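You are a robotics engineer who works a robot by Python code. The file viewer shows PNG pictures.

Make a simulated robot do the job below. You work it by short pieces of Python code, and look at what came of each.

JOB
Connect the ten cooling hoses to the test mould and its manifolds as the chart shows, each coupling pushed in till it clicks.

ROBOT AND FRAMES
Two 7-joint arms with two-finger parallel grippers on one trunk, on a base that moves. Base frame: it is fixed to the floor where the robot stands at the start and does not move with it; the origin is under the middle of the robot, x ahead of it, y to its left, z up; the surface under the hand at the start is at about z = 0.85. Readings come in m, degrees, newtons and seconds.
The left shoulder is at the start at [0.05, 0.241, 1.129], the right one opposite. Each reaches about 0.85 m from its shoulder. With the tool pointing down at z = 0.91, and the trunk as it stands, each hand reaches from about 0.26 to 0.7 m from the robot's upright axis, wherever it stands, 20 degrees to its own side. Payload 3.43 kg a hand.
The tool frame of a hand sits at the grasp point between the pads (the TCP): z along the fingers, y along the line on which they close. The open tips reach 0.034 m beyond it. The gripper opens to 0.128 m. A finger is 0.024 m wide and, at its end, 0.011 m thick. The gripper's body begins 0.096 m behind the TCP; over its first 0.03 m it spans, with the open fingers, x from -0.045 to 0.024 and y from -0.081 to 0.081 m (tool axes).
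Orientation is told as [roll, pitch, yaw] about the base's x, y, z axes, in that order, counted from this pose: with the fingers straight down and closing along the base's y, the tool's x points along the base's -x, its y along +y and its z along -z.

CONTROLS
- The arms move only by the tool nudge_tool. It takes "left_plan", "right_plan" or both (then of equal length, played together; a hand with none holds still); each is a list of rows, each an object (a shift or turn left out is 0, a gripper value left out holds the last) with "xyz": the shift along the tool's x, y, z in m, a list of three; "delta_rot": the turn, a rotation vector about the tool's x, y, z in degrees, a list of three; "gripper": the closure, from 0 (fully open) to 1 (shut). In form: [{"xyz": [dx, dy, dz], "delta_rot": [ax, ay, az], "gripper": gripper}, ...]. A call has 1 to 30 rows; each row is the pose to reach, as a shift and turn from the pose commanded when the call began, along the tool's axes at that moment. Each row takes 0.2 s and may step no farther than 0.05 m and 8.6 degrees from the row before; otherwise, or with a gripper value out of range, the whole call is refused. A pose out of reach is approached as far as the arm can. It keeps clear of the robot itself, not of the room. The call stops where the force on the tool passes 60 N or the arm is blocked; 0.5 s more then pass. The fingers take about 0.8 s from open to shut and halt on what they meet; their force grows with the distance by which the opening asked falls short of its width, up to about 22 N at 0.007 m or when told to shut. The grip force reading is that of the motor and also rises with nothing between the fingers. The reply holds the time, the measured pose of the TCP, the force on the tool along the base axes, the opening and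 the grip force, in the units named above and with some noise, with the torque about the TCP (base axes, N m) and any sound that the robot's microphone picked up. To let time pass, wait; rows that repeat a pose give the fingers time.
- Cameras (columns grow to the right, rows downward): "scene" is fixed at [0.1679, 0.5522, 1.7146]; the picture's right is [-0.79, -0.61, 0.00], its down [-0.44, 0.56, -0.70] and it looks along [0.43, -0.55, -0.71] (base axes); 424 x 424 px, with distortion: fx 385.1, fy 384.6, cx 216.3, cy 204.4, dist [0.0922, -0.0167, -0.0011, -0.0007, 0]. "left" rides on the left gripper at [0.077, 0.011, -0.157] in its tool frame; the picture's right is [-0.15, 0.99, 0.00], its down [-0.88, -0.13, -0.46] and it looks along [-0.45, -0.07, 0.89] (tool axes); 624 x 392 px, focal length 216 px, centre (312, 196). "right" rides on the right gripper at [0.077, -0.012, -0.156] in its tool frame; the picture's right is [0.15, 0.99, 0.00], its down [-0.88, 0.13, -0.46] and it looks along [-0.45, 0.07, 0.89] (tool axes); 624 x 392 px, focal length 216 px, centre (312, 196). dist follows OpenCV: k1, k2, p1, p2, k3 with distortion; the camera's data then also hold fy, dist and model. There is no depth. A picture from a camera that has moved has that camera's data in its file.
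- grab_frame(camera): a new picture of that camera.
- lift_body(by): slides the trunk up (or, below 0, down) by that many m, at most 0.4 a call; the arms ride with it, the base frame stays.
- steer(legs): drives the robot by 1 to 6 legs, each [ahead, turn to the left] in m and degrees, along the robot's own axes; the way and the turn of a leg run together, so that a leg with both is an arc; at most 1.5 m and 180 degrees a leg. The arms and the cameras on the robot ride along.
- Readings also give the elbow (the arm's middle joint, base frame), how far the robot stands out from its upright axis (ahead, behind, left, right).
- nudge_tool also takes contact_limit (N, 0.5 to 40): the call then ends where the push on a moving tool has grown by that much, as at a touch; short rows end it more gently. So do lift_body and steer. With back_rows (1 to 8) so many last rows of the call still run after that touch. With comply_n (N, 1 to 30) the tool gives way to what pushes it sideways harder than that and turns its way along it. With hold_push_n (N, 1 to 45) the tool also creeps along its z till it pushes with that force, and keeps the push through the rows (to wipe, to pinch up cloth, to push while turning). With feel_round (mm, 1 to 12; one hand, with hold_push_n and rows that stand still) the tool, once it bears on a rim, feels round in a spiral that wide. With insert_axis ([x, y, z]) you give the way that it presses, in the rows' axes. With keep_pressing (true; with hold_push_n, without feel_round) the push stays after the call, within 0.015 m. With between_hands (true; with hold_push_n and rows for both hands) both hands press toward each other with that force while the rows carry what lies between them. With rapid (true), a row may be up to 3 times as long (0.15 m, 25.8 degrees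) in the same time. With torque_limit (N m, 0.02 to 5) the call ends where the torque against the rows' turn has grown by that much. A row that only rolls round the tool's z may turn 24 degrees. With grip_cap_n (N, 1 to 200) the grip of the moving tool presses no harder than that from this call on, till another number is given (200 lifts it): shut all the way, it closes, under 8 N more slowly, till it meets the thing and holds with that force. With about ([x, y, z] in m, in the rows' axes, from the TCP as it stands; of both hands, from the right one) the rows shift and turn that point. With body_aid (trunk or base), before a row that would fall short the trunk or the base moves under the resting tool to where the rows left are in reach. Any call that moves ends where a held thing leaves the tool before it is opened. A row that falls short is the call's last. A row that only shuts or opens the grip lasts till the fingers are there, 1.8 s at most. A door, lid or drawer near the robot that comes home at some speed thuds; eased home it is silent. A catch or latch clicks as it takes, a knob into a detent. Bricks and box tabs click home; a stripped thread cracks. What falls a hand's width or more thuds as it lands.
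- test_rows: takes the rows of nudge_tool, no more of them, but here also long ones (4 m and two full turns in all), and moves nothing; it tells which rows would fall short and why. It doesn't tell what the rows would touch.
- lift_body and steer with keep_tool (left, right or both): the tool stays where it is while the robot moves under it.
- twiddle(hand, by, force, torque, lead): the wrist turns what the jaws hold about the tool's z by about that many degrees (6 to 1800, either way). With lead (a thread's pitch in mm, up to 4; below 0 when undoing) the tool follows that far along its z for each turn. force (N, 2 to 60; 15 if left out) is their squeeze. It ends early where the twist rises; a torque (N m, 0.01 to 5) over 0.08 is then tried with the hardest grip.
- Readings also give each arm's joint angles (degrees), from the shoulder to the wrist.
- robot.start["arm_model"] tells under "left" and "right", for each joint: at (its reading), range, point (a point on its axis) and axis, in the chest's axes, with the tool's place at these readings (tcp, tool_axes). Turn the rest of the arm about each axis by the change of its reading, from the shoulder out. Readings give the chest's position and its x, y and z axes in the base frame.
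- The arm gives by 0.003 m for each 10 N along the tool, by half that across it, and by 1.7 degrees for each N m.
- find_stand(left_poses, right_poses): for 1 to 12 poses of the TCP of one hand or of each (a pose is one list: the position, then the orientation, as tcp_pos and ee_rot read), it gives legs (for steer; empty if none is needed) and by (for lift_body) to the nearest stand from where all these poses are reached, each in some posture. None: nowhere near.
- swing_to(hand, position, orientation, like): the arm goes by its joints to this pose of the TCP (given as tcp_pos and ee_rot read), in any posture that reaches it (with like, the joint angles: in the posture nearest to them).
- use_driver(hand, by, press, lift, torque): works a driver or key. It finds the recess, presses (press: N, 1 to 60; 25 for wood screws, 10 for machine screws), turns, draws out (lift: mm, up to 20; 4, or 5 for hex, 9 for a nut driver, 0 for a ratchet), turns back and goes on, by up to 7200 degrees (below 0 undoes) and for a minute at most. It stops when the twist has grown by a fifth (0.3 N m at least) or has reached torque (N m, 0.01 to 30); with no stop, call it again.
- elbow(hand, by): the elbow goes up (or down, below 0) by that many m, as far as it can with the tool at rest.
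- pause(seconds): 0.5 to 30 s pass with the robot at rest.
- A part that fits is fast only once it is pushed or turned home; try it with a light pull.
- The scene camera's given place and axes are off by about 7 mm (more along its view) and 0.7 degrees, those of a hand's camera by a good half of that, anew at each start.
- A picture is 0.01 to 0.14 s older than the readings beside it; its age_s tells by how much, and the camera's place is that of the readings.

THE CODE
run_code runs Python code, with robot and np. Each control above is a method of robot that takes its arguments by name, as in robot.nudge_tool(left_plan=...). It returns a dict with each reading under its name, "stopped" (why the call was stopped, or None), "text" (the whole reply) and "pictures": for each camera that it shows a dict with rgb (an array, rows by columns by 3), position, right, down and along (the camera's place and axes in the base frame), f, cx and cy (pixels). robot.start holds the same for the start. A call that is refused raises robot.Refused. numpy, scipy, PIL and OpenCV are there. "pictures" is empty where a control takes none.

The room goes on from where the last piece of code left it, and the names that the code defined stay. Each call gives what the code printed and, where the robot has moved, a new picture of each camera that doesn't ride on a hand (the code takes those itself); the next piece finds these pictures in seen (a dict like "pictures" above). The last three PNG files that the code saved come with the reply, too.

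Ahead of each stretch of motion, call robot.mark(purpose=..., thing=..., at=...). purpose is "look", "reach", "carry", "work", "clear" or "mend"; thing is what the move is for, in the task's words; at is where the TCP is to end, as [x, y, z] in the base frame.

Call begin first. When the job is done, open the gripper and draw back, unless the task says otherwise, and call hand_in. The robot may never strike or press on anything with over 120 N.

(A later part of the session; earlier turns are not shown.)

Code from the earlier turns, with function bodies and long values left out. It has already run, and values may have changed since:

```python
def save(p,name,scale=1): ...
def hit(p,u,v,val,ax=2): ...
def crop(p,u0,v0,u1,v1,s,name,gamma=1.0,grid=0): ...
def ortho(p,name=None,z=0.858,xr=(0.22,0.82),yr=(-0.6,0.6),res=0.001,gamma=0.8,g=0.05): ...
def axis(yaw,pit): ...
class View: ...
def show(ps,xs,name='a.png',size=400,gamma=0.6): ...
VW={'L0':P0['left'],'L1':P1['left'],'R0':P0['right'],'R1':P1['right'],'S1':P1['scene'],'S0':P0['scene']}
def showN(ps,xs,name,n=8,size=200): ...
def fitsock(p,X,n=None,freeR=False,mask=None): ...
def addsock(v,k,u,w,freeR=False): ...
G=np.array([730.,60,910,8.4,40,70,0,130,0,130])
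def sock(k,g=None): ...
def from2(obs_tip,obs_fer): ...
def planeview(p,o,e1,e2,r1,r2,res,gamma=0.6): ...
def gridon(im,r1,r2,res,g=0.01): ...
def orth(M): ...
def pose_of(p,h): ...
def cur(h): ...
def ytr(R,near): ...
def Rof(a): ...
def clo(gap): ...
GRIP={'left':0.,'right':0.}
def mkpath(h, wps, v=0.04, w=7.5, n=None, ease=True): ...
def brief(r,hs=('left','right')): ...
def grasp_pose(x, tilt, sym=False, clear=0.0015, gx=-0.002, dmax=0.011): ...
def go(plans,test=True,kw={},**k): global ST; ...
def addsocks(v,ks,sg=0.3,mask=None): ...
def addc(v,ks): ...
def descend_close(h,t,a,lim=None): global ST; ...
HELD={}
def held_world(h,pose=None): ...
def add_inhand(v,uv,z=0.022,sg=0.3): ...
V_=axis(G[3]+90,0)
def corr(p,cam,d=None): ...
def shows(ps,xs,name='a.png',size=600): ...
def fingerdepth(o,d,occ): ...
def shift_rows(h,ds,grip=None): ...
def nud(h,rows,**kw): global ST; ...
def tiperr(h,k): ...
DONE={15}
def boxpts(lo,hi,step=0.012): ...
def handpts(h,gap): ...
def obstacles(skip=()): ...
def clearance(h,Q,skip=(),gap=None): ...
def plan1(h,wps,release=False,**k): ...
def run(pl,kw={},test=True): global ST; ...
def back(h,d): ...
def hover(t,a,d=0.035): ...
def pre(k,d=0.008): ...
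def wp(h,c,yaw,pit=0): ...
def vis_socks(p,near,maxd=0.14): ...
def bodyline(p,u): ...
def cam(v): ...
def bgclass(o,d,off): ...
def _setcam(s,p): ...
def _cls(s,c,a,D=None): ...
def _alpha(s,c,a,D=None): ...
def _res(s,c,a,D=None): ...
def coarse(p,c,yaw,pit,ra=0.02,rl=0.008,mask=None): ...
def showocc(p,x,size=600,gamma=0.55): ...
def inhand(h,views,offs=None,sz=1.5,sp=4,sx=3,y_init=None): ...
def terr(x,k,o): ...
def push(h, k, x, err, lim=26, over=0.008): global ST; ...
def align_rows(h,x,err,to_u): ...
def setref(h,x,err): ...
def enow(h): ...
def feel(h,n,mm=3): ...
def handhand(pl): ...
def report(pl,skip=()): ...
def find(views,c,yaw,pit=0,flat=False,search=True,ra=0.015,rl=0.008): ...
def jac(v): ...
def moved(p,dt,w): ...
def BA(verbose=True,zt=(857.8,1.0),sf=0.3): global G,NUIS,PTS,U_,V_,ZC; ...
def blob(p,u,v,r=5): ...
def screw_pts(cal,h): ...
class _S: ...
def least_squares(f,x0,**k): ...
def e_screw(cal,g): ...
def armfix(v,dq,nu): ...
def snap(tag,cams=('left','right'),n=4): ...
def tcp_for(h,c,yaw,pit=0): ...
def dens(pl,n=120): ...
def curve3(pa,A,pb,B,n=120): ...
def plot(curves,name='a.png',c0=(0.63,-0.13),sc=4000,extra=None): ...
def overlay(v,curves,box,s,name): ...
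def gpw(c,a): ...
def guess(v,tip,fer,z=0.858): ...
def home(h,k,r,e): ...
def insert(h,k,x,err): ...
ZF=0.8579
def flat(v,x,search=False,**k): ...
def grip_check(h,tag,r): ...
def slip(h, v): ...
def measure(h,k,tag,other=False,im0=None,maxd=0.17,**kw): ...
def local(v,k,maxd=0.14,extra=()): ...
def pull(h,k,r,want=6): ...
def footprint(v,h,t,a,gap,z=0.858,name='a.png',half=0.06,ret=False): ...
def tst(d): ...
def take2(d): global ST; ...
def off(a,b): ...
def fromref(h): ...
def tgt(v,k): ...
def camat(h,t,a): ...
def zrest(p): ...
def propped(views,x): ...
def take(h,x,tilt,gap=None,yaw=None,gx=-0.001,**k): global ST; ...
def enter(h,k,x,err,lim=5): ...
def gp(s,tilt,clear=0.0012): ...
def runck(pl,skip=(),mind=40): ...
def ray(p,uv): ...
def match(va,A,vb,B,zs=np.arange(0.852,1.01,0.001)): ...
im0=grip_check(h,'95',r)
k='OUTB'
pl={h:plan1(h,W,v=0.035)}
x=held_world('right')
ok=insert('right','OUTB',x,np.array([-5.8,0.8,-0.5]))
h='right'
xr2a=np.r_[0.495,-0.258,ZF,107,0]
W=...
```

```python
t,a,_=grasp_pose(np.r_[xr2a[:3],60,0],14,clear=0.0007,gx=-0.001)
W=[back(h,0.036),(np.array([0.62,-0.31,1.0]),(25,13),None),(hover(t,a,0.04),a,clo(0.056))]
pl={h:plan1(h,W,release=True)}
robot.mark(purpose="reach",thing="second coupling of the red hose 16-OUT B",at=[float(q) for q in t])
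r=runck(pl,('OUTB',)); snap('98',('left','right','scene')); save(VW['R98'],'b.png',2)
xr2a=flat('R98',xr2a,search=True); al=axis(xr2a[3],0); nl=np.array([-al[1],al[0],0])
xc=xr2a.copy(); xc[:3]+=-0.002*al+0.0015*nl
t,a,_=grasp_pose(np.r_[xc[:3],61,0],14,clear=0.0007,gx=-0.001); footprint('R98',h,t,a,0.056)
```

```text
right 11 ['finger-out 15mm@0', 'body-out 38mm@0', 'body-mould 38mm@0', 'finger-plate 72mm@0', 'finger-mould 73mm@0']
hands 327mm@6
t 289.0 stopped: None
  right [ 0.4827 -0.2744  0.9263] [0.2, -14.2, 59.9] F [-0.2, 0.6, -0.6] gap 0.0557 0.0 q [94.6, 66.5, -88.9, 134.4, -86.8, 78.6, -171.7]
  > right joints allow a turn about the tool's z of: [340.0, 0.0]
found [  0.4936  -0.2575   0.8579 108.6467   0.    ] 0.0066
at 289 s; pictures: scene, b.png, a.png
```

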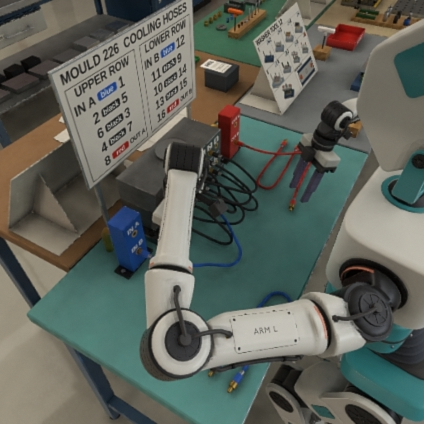

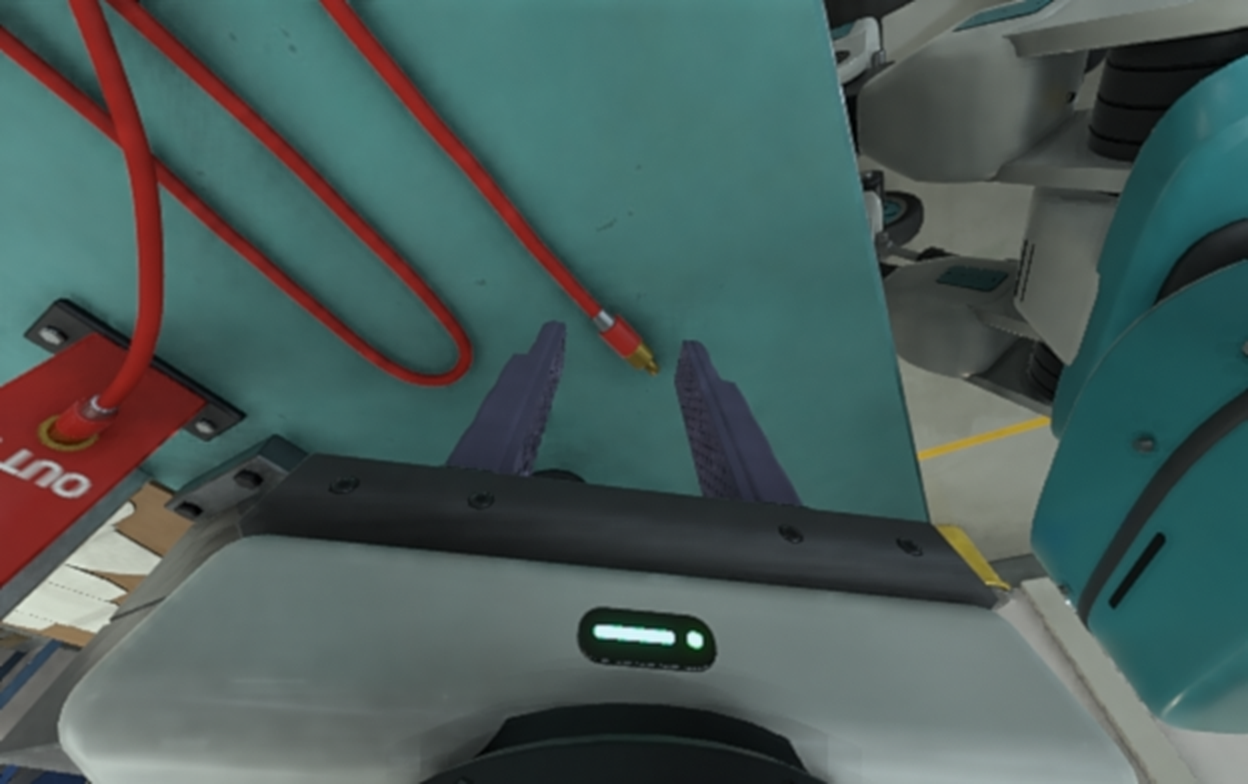

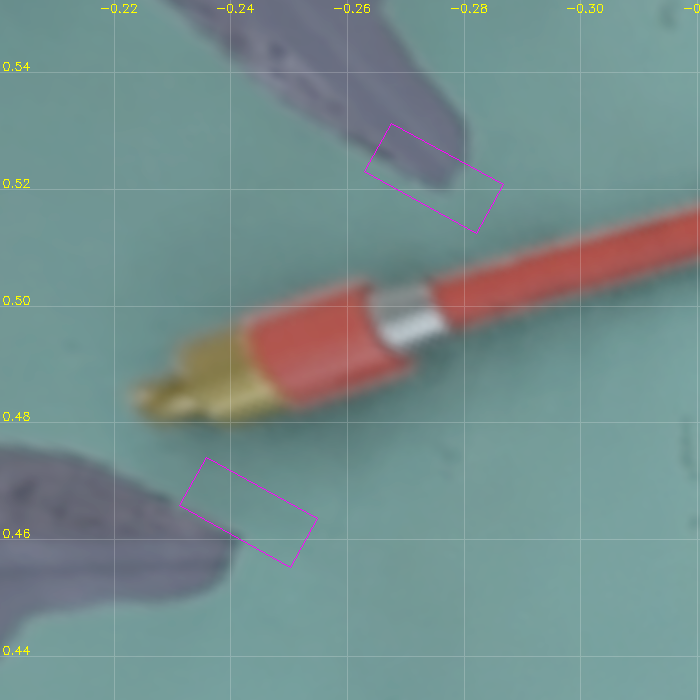

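```python
h='right'
r=take(h,xc,14,gap=0.056,yaw=60,clear=0.0007); snap('99',(h,)); crop(VW['R99'],250,110,370,230,7,'b.png',0.6)
if 0.0135<r[h+'_finger_gap']<0.0165:
    best=None
    for gx in (-0.008,-0.001,0.006):
        g0,pa,_=HELD[h]; HELD[h]=(np.array([gx,0,0.0295-(gx+0.001)*np.tan(np.radians(pa))]),pa,False); y,xx,ps=inhand(h,['R99'],sz=0.3,sp=0.5,sx=6)
```

```text
t 291.0 stopped: None
  right [ 0.4886 -0.2638  0.8856] [-0.3, -14.0, 60.0] F [0.6, -0.1, 0.6] gap 0.0147 22.0 q [92.0, 63.7, -94.4, 133.6, -94.0, 73.9, -169.5]
  > right joints allow a turn about the tool's z of: [340.0, 0.0]
in tool [ 0.0005 -0.001   0.0299] [-0.9709  0.0002  0.2395]
in hand [-5.9 -0.7 31.1] [14.5 -0.1] was [-8.   0.  31.2] 13.9 0.0085
in hand [-4.7 -0.9 29.4] [14.2  0. ] was [-1.   0.  29.5] 13.9 0.0085
in hand [ 6.3 -0.9 27.7] [13.9  1.8] was [ 6.   0.  27.8] 13.9 0.0144
at 291 s; pictures: scene, b.png
```

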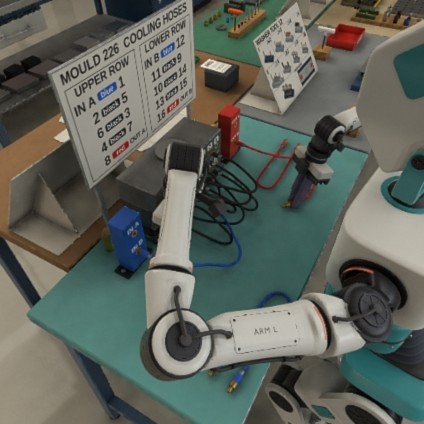

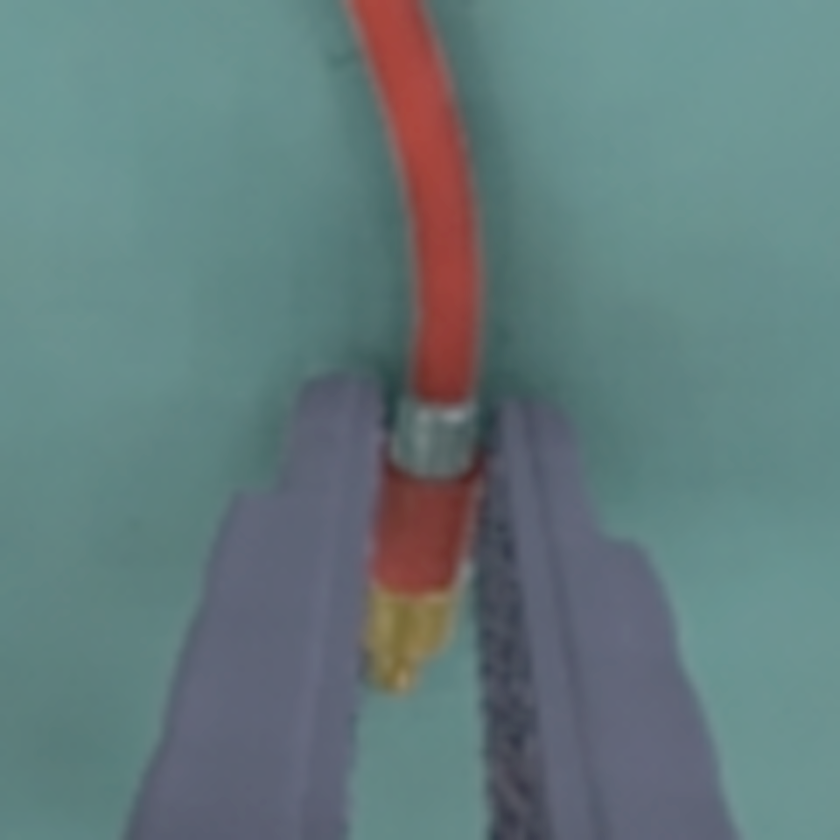

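```python
h='right'; k=16; HELD[h]=(np.array([-0.0057,0,0.0308]),14.0,False); im0=grip_check(h,'100',r)
W=[wp(h,(0.498,-0.256,0.895),56),wp(h,(0.57,-0.262,0.945),30),wp(h,pre(k,0.06)-0.012*V_+[0,0,0.012],12),wp(h,pre(k,0.02)-0.001*V_,G[3]),wp(h,pre(k,0.0065),G[3])]
pl={h:plan1(h,W,v=0.035)}
robot.mark(purpose="carry",thing="red hose 16-OUT B: second coupling to port 16",at=[float(q) for q in W[-1][0]])
r=runck(pl); x,err=measure(h,k,'101',other=False,im0=im0); tgt('R101',k); save(VW['R101'],'c.png',2); snap('101',('scene',)); save(VW['S101'],'b.png',2)
```

```text
in hand [-5.5 -0.7 30.8] [14.3  0.1] was [-5.7  0.  30.8] 14.0 0.0084
right 11 ['finger-c7 9mm@10', 'finger-c15 14mm@10', 'finger-mould 34mm@10', 'body-mould 35mm@10', 'body-out 40mm@10']
hands 272mm@10
t 293.7 stopped: None
  right [ 0.7074 -0.2179  0.9436] [-0.1, -14.1, 8.3] F [0.4, 1.0, -0.5] gap 0.0147 21.5 q [97.5, 30.0, -93.1, 84.0, -93.9, 81.5, -133.6]
  > right joints allow a turn about the tool's z of: [300.0, -30.0]
R101 
slip px [-1.0, 0.2]
as grasped [ 0.7213 -0.2161  0.9149  8.3682 -0.0509] [-5.4 -0.8 -0.2]
in hand [-5.5 -0.6 30.6] [13.9  0.3] was [-5.5  0.  30.8] 14.3 0.0086
own view [ 0.7213 -0.2168  0.9151  8.7183  0.3326] [-5.5 -1.2  0.2]
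R101 16 [-0.9  0.5] 0.0215
at 294 s; pictures: scene, a.png, c.png, b.png
```

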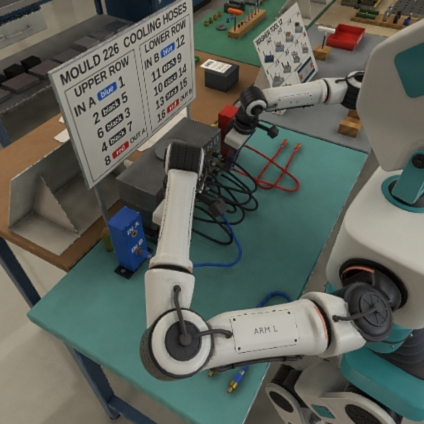

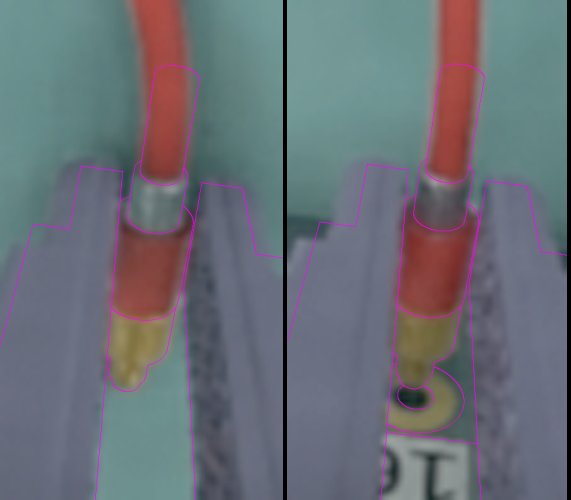

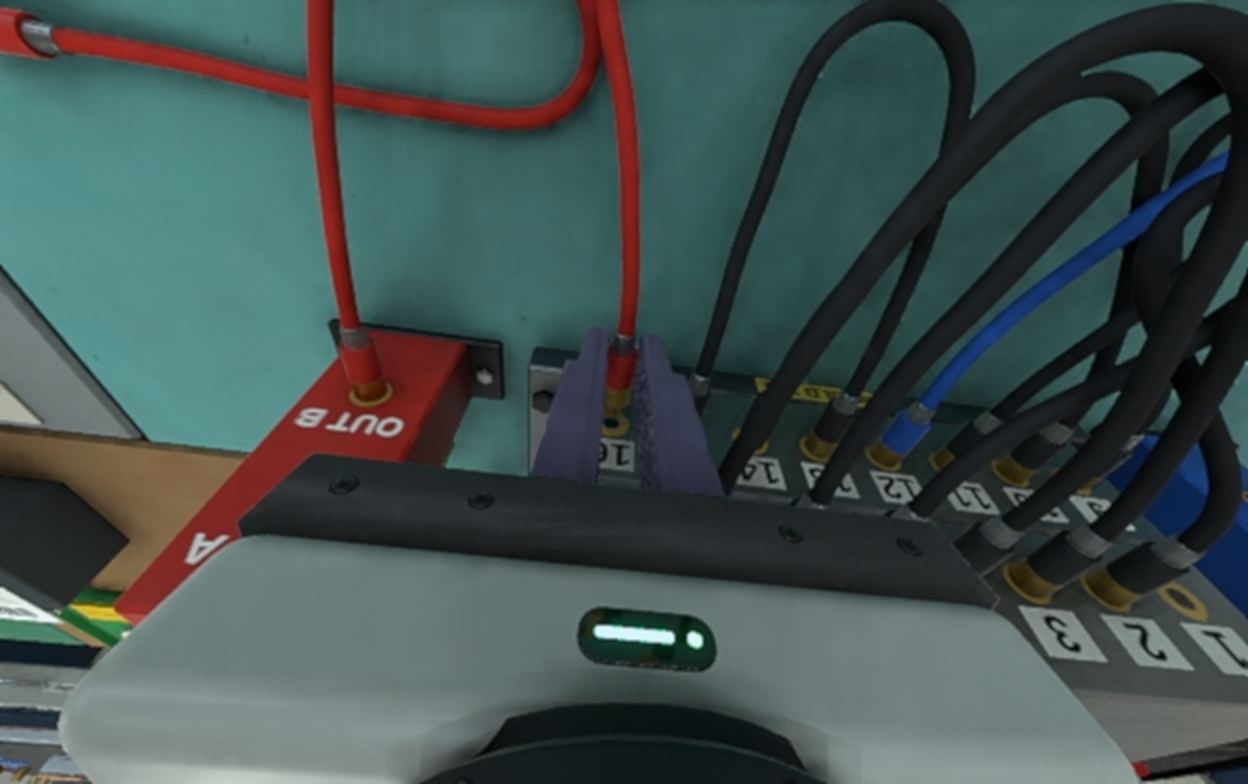

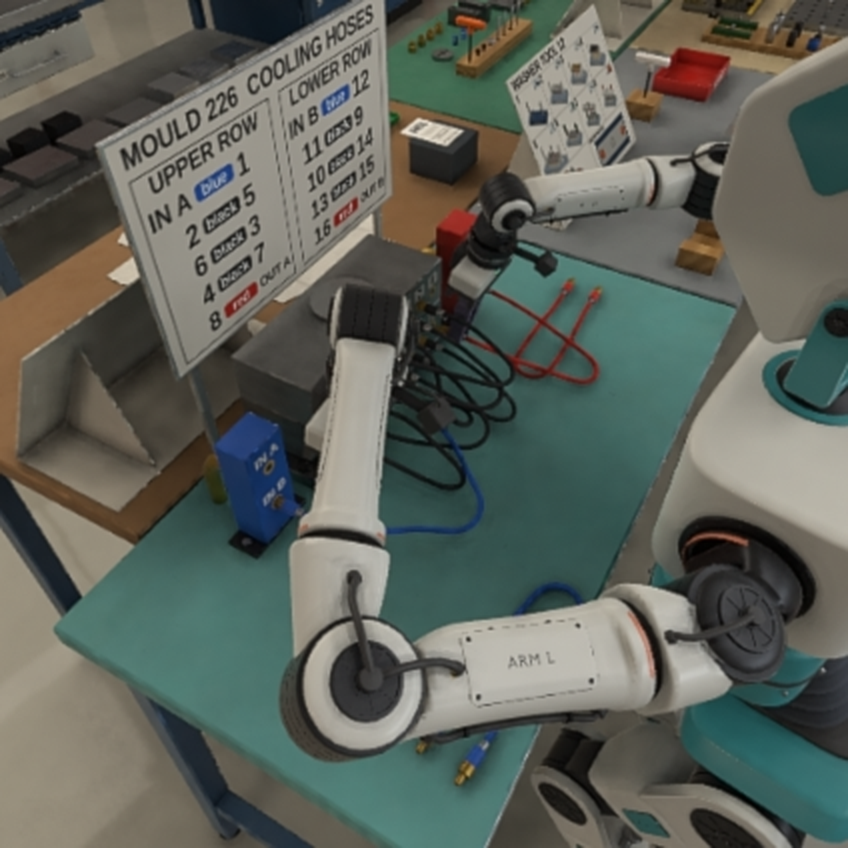

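```python
ok=insert('right',16,x,np.array([-5.5,-0.5,-0.2])); print(ok,DONE)
snap('102',('left','right','scene')); ortho(cam('S102'),'a.png',z=0.857,xr=(0.36,0.90),yr=(-0.66,-0.06),res=0.0005,gamma=0.6,g=0.04)
```

```text
t 294.6 stopped: None
  right [ 0.7173 -0.2152  0.9435] [-0.1, -13.9, 8.1] F [-2.6, -1.7, 0.3] gap 0.0147 21.9 q [97.2, 28.4, -93.0, 80.8, -93.6, 81.6, -135.2]
  > right joints allow a turn about the tool's z of: [310.0, -30.0]
entered [ 3.9 -1.1 -1.1  0.2  0. ]
t 295.8 stopped: None
  right [ 0.7277 -0.2141  0.944 ] [-0.3, -12.6, 8.3] F [-17.8, -5.5, 1.4] gap 0.0147 22.2 q [97.0, 25.8, -92.8, 75.4, -92.4, 82.6, -138.2]
  > right joints allow a turn about the tool's z of: [310.0, -30.0]
  > heard: snap
pressed [12.7 -0.6 -0.7  0.2 -1.2]
t 296.5 stopped: None
  right [ 0.7265 -0.2143  0.9427] [-0.1, -14.2, 8.2] F [6.1, -0.1, -2.2] gap 0.0147 22.2 q [97.1, 27.6, -92.9, 79.0, -93.9, 81.3, -136.1]
  > right joints allow a turn about the tool's z of: [310.0, -30.0]
pull 6.0 N moved -2.1 mm HOLDS
[11.3 -0.8 -1.1  0.2  0.3]
True {2, 3, 4, 5, 6, 7, 'INB', 9, 10, 11, 12, 13, 14, 15, 'OUTB', 16}
at 297 s; pictures: scene, a.png
```

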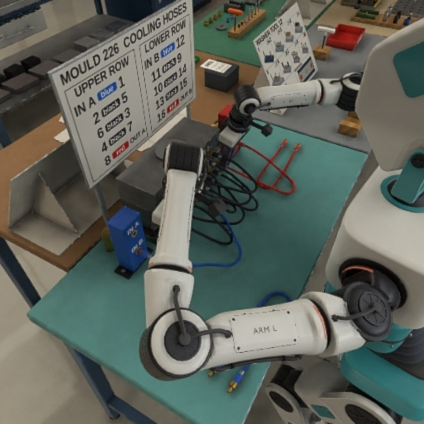

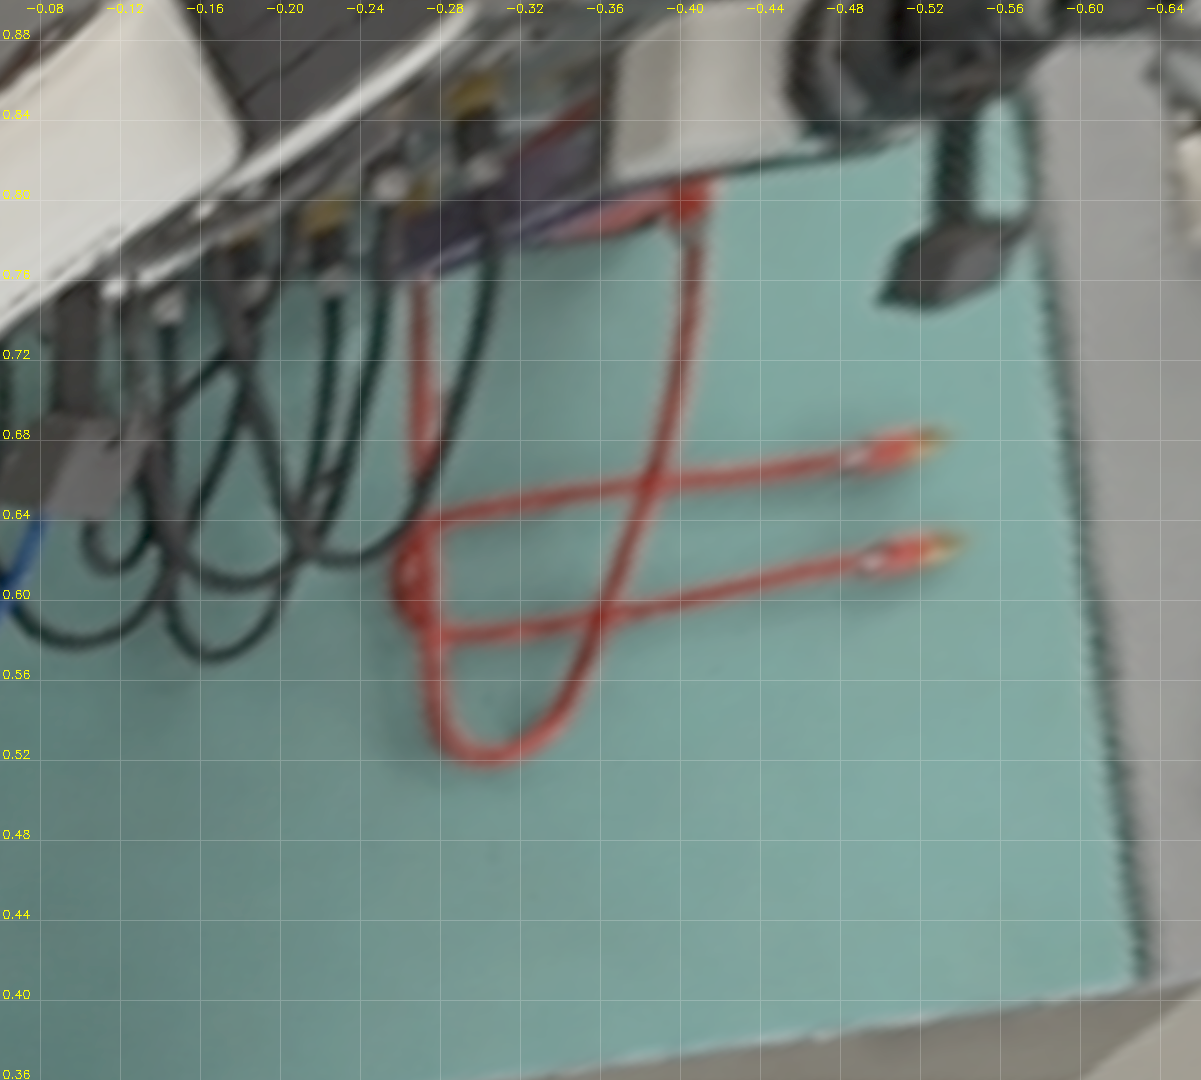

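```python
print(hit(cam('R67'),372/2,425/2,0.85), hit(cam('R67'),410/2,465/2,0.85), hit(cam('R96'),205/2,440/2,0.85))
crop(VW['S70'],230,0,380,160,6,'a.png',0.8,grid=10)
crop(VW['R67'],0,150,260,392,4,'b.png',0.8,grid=20)
```

```text
[ 0.7864 -0.6688  0.85  ] [ 0.8525 -0.6499  0.85  ] [ 0.9704 -0.6399  0.85  ]
at 297 s; pictures: a.png, b.png
```

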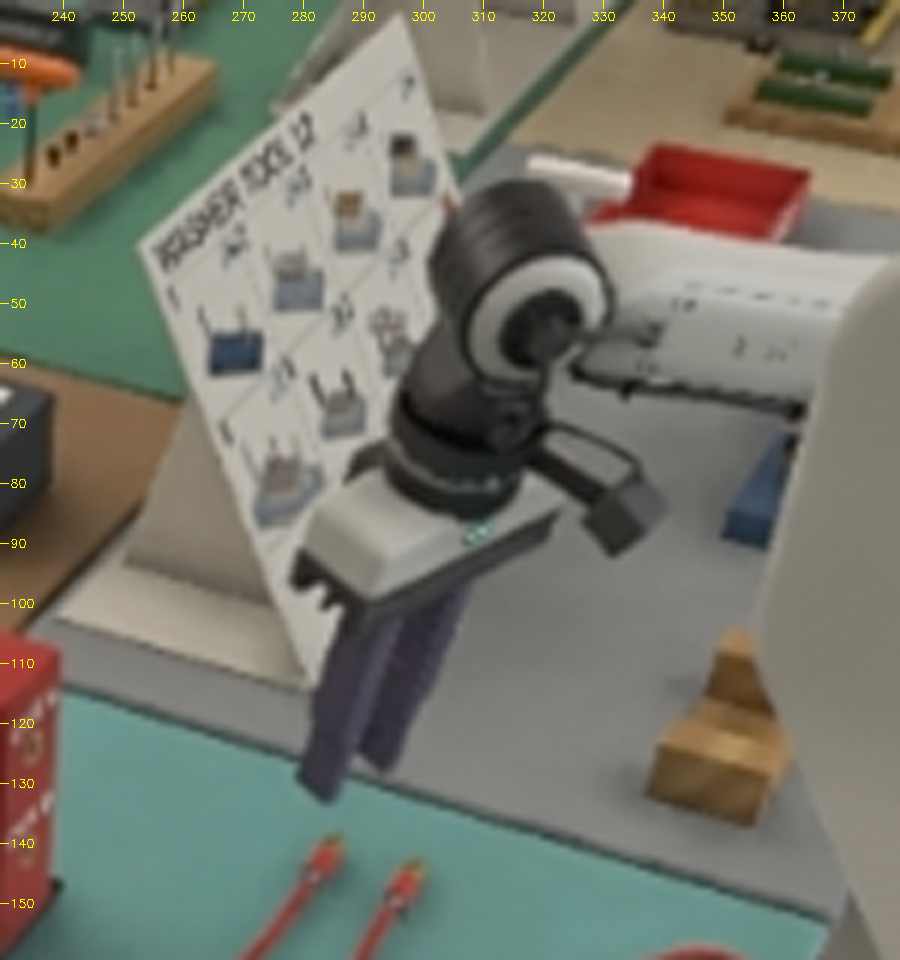

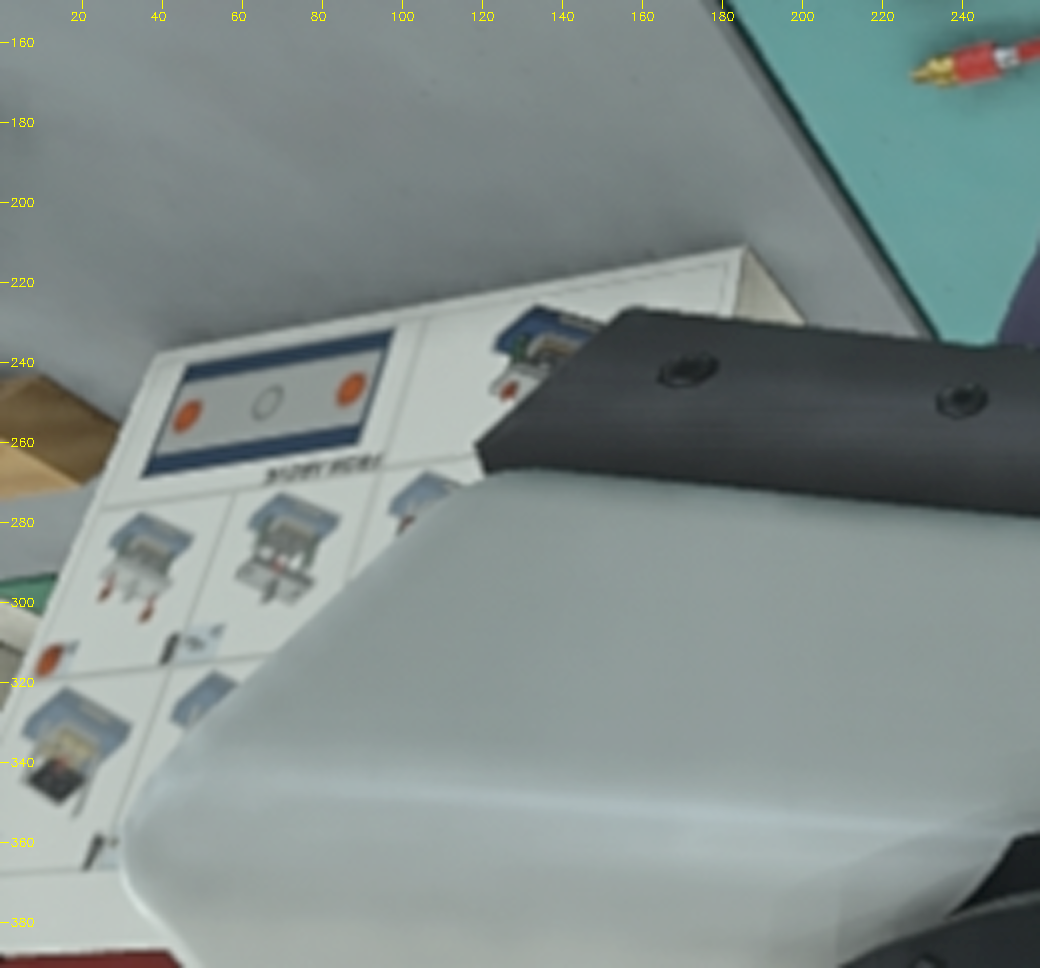

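```python
h='right'; c,yw=guess('R96',(124,32),(181,42)); xr1a,_=find(['R96'],np.r_[c[:2],ZF],yw,0,flat=True,search=True)
t,a,_=grasp_pose(xr1a,13,clear=0.0007,gx=-0.001)
W=[back(h,0.036),(np.array([0.675,-0.255,1.0]),(0,14),None),(np.array([0.655,-0.40,0.985]),(-45,13),None),(hover(t,a,0.04),a,None)]
pl={h:plan1(h,W,release=True)}
robot.mark(purpose="reach",thing="coupling of the red hose for 8-OUT A",at=[float(q) for q in t])
r=runck(pl,(16,)); snap('103',('left','right','scene')); save(VW['R103'],'b.png',2)
xr1a=flat('R103',xr1a,search=True); t,a,_=grasp_pose(xr1a,13,clear=0.0007,gx=-0.001); footprint('R103',h,t,a,0.031)
```

```text
found [  0.6729  -0.4994   0.8579 -80.7429   0.    ] 0.0079
right 16 ['finger-c7 2mm@0', 'finger-c15 10mm@0', 'finger-mould 20mm@0', 'body-mould 35mm@0', 'body-out 42mm@0']
hands 271mm@0
t 301.6 stopped: None
  right [ 0.6664 -0.481   0.9257] [0.0, -13.0, -80.5] F [-0.7, 0.0, 0.0] gap 0.031 0.1 q [97.8, 52.9, -96.9, 81.3, -97.6, 94.2, -71.5]
  > right joints allow a turn about the tool's z of: [240.0, -100.0]
found [  0.6736  -0.4984   0.8579 -81.0452   0.    ] 0.0077
at 302 s; pictures: scene, b.png, a.png
```

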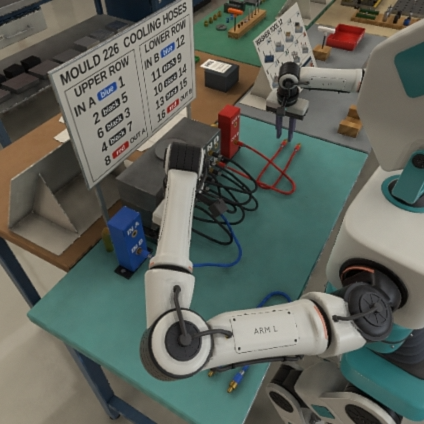

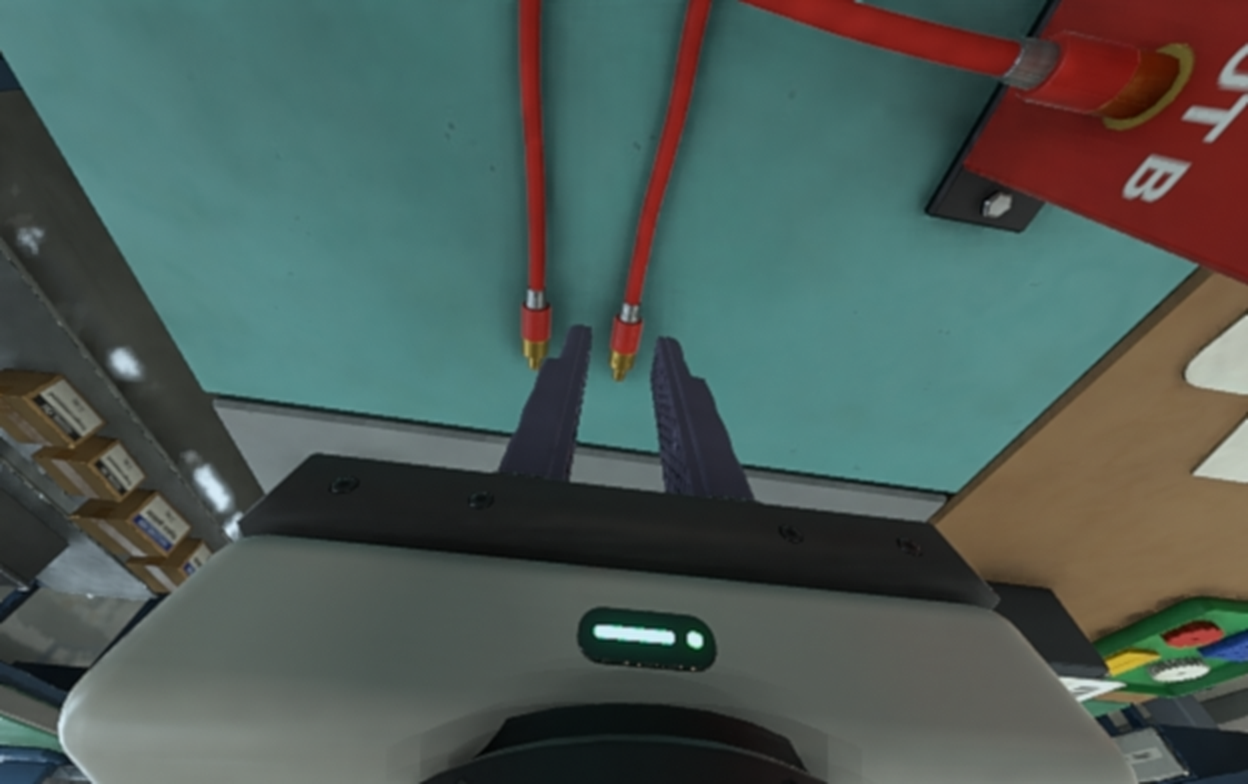

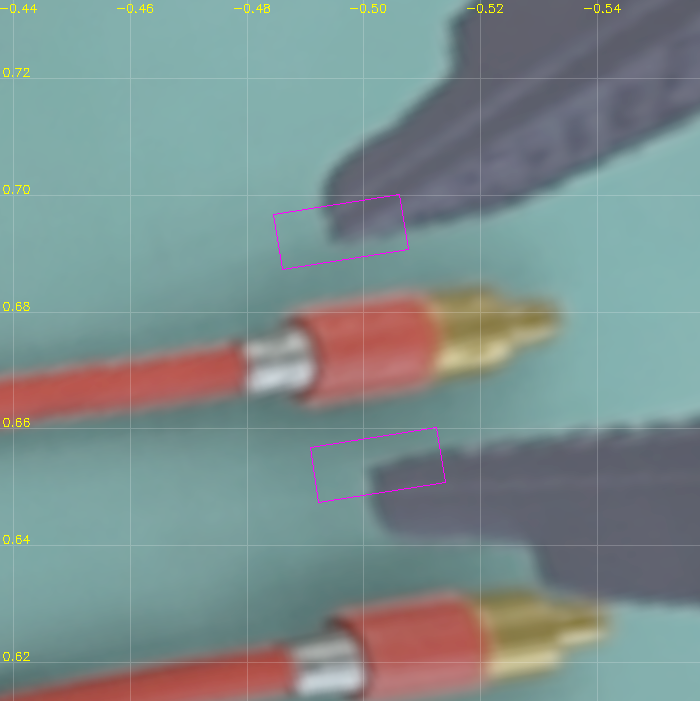

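```python
h='right'
r=take(h,xr1a,13,clear=0.0007); im0=grip_check(h,'104',r)
W=[wp(h,(0.690,-0.530,0.872),-72),wp(h,(0.735,-0.552,0.915),-52,4),wp(h,(0.765,-0.540,1.01),-32,8)]
pl={h:plan1(h,W,v=0.03)}
robot.mark(purpose="carry",thing="draw the red hose for 8-OUT A out from under the loop",at=[float(q) for q in W[-1][0]])
r=runck(pl); snap('105',('left','right','scene')); save(VW['R105'],'b.png',2); crop(VW['S105'],210,80,350,220,6,'a.png',0.8)
```

```text
t 303.2 stopped: None
  right [ 0.6727 -0.4907  0.8857] [0.1, -12.7, -81.1] F [0.8, -0.4, 2.9] gap 0.0148 21.7 q [93.5, 52.7, -97.8, 78.9, -99.2, 89.3, -72.2]
  > right joints allow a turn about the tool's z of: [240.0, -100.0]
in tool [-0.0011 -0.0004  0.0285] [-0.9746 -0.0004  0.2241]
in hand [-0.1 -0.4 28.5] [13.8  0.1] was [-1.1  0.  28.5] 12.9 0.0105
right 9 ['body-out 67mm@0', 'cam-cOUTB 104mm@0', 'body-cOUTB 107mm@0', 'cam-out 117mm@0', 'finger-cOUTB 132mm@0']
hands 492mm@0
t 305.4 stopped: None
  right [ 0.7546 -0.5349  1.0356] [-0.2, -21.5, -32.1] F [-0.1, 0.6, -0.1] gap 0.0148 22.3 q [107.2, 48.8, -95.0, 62.4, -99.0, 87.2, -135.3]
  > right joints allow a turn about the tool's z of: [310.0, -30.0]
at 306 s; pictures: scene, b.png, a.png
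```

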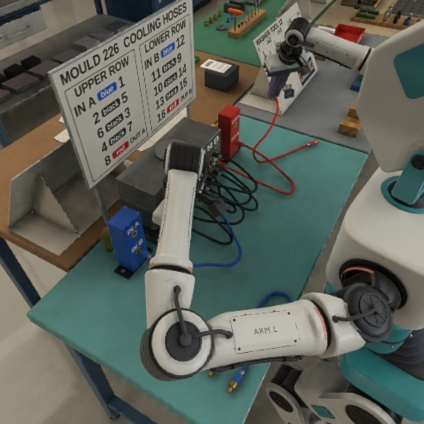

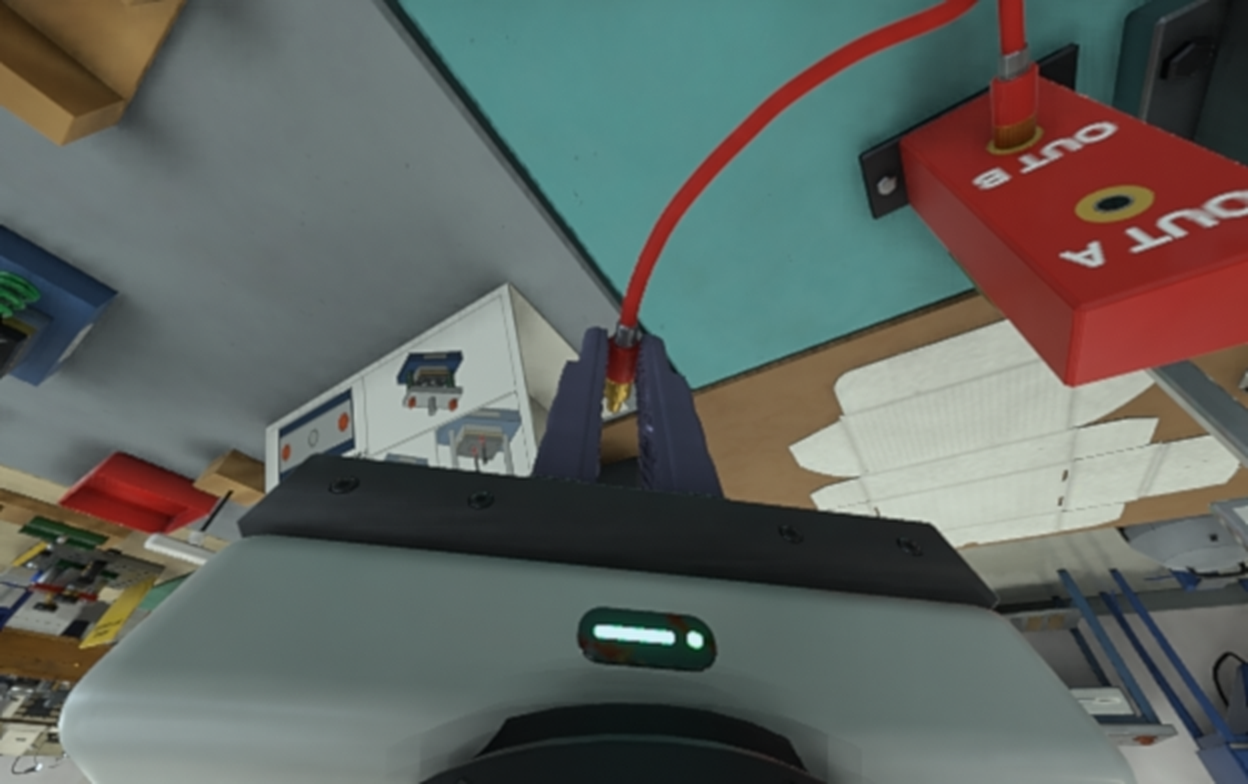

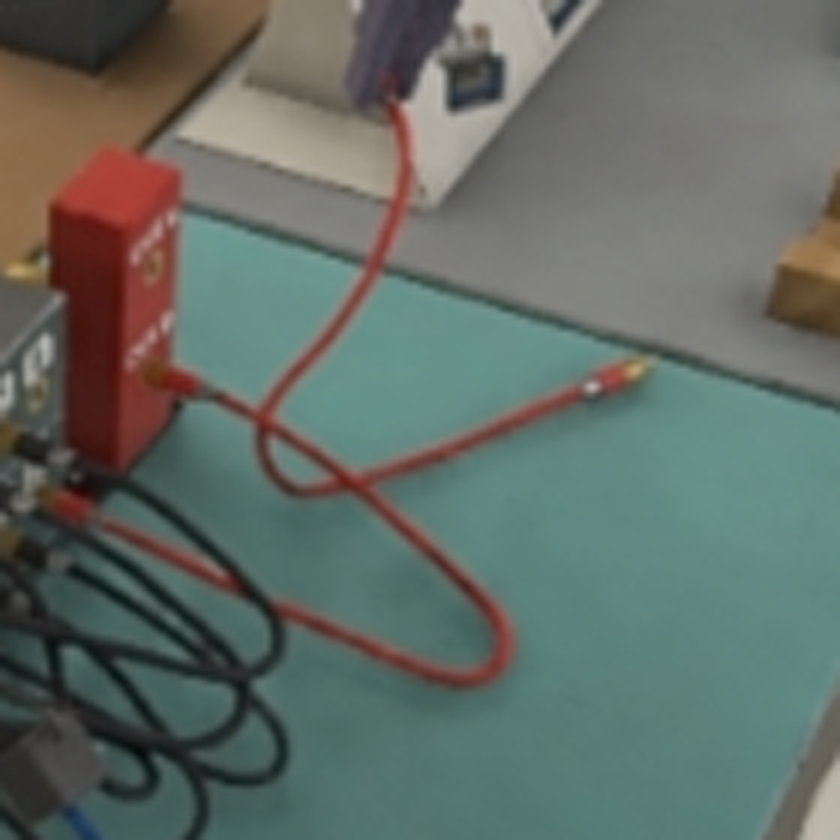

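```python
A=np.array([(660,235),(730,150),(800,85),(880,38),(940,18),(972,3)])/2
B=[(210+x/6,80+y/6) for x,y in [(398,110),(407,170),(390,240),(350,310),(300,370),(265,425),(268,470),(300,492),(350,485),(450,452)]]
print(match('R105',A,'S105',B,np.arange(0.855,1.02,0.001)).round(3))
pS=cam('S105')
for z in (0.86,0.875,0.89): print(z,[hit(pS,210+x/6,80+y/6,z).round(3)[:2] for x,y in ((268,470),(300,492),(350,485))])
print(hit(pS,210+615/6,80+378/6,0.858))
```

```text
[[ 0.72  -0.504  0.993  0.088]
 [ 0.701 -0.47   0.987  0.09 ]
 [ 0.689 -0.444  0.991  0.068]
 [ 0.68  -0.428  1.014  0.063]
 [ 0.68  -0.416  1.02   1.579]
 [ 0.679 -0.41   1.02   2.411]]
0.86 [array([ 0.707, -0.363]), array([ 0.681, -0.358]), array([ 0.662, -0.381])]
0.875 [array([ 0.698, -0.347]), array([ 0.672, -0.342]), array([ 0.653, -0.364])]
0.89 [array([ 0.688, -0.331]), array([ 0.663, -0.326]), array([ 0.644, -0.348])]
[ 0.5904 -0.567   0.858 ]
at 306 s; pictures: none, as the robot has not moved
```

```python
h='right'; k='OUTA'
W=[wp(h,(0.722,-0.535,1.085),-28,12),wp(h,(0.690,-0.49,1.135),-16,10)]
pl={h:plan1(h,W,v=0.035)}
robot.mark(purpose="carry",thing="red hose 8-OUT A: first coupling to OUT A",at=[float(q) for q in wp(h,pre(k,0.0065),G[3])[0]])
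r=runck(pl); snap('106',('right','scene')); save(VW['R106'],'b.png',2); crop(VW['S106'],210,70,350,210,6,'a.png',0.8)
```

```text
right 6 ['body-out 125mm@0', 'finger-out 145mm@0', 'finger-cOUTB 195mm@0', 'cam-out 198mm@0', 'body-chart 211mm@0']
hands 499mm@5
t 307.8 stopped: None
  right [ 0.6776 -0.4865  1.1617] [0.5, -23.9, -16.1] F [0.4, -0.2, -1.8] gap 0.0148 22.2 q [120.9, 56.0, -89.0, 79.4, -92.7, 100.4, -142.2]
  > right joints allow a turn about the tool's z of: [310.0, -30.0]
at 308 s; pictures: scene, b.png, a.png
```

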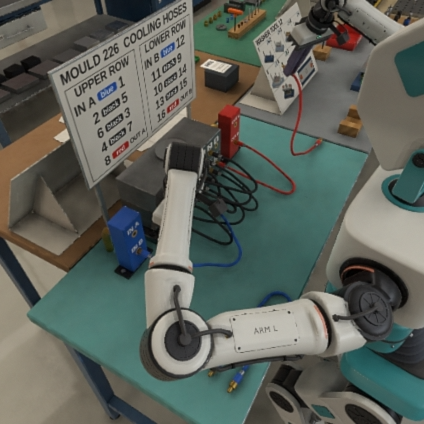

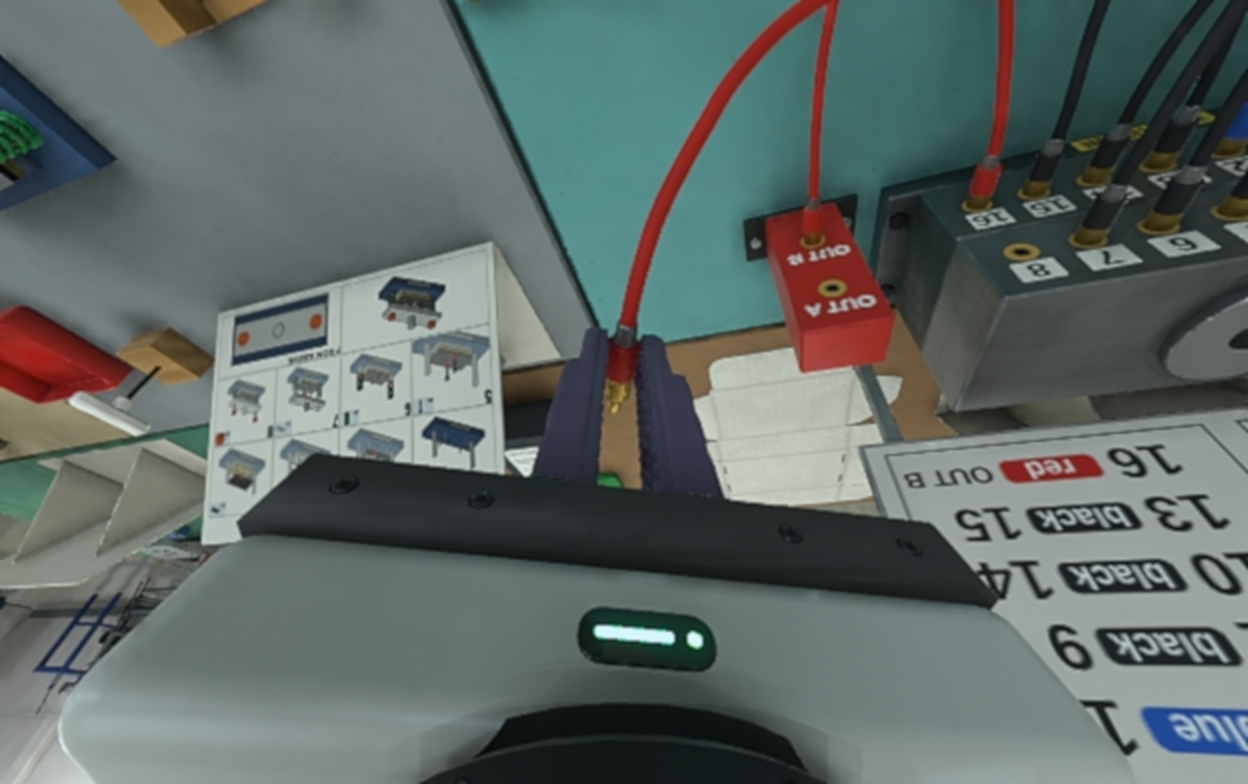

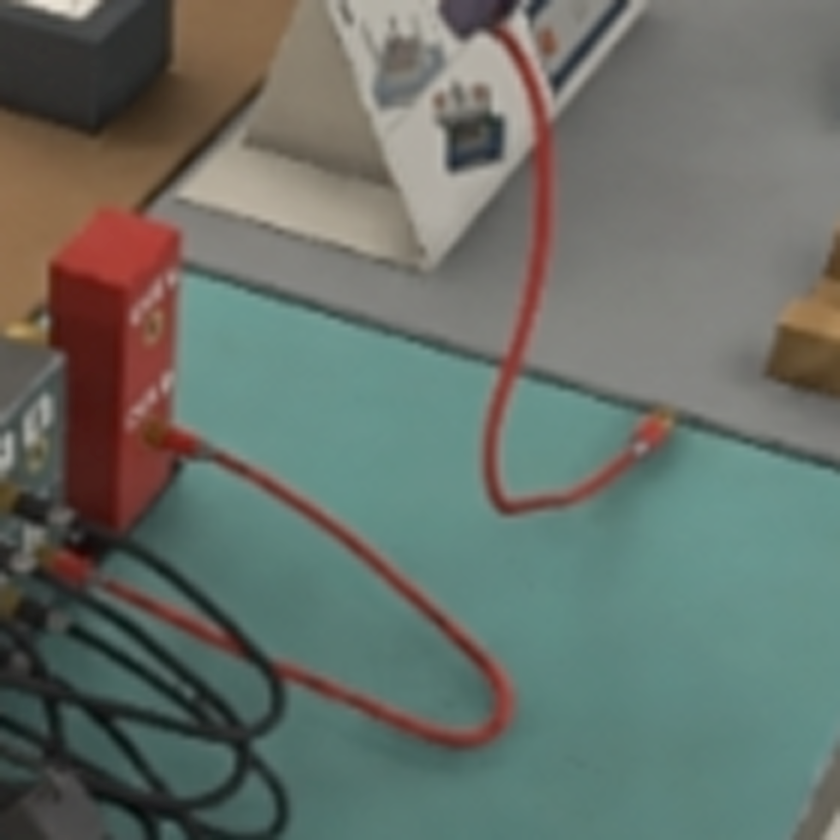

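```python
W=[wp(h,(0.70,-0.385,1.11),0,4),wp(h,pre(k,0.028)+[0,0,0.04]-0.002*V_,7),wp(h,pre(k,0.013)+[0,0,0.006],G[3]),wp(h,pre(k,0.0075),G[3])]
pl={h:plan1(h,W,v=0.035)}
r=runck(pl); x,err=measure(h,k,'107',other=False,im0=im0); tgt('R107',k); save(VW['R107'],'c.png',2); snap('107',('scene',)); crop(VW['S107'],210,70,350,210,6,'b.png',0.8)
```

```text
right 9 ['finger-out 29mm@8', 'finger-cOUTB 54mm@8', 'body-mould 83mm@8', 'finger-mould 84mm@8', 'body-out 86mm@8']
hands 392mm@6
t 311.1 stopped: None
  right [ 0.7295 -0.3449  1.0113] [-0.1, -13.3, 8.4] F [-1.0, 0.4, -1.5] gap 0.0148 22.3 q [103.8, 40.9, -91.4, 75.5, -87.8, 88.1, -153.6]
  > right joints allow a turn about the tool's z of: [320.0, -10.0]
R107 8:(-1.8,0.6)
slip px [-0.77, -0.03]
as grasped [ 0.7364 -0.3442  0.9846  8.5852 -0.4704] [-9.2  2.2 -1.4]
in hand [-0.  -0.3 28.3] [12.5 -0.1] was [-0.1  0.  28.5] 13.8 0.0088
own view [ 0.7363 -0.3446  0.9847  8.5312  0.7594] [-9.3  1.9 -0.5]
R107 OUTA [-2.3  0.5] 0.0308
at 311 s; pictures: scene, a.png, c.png, b.png
```

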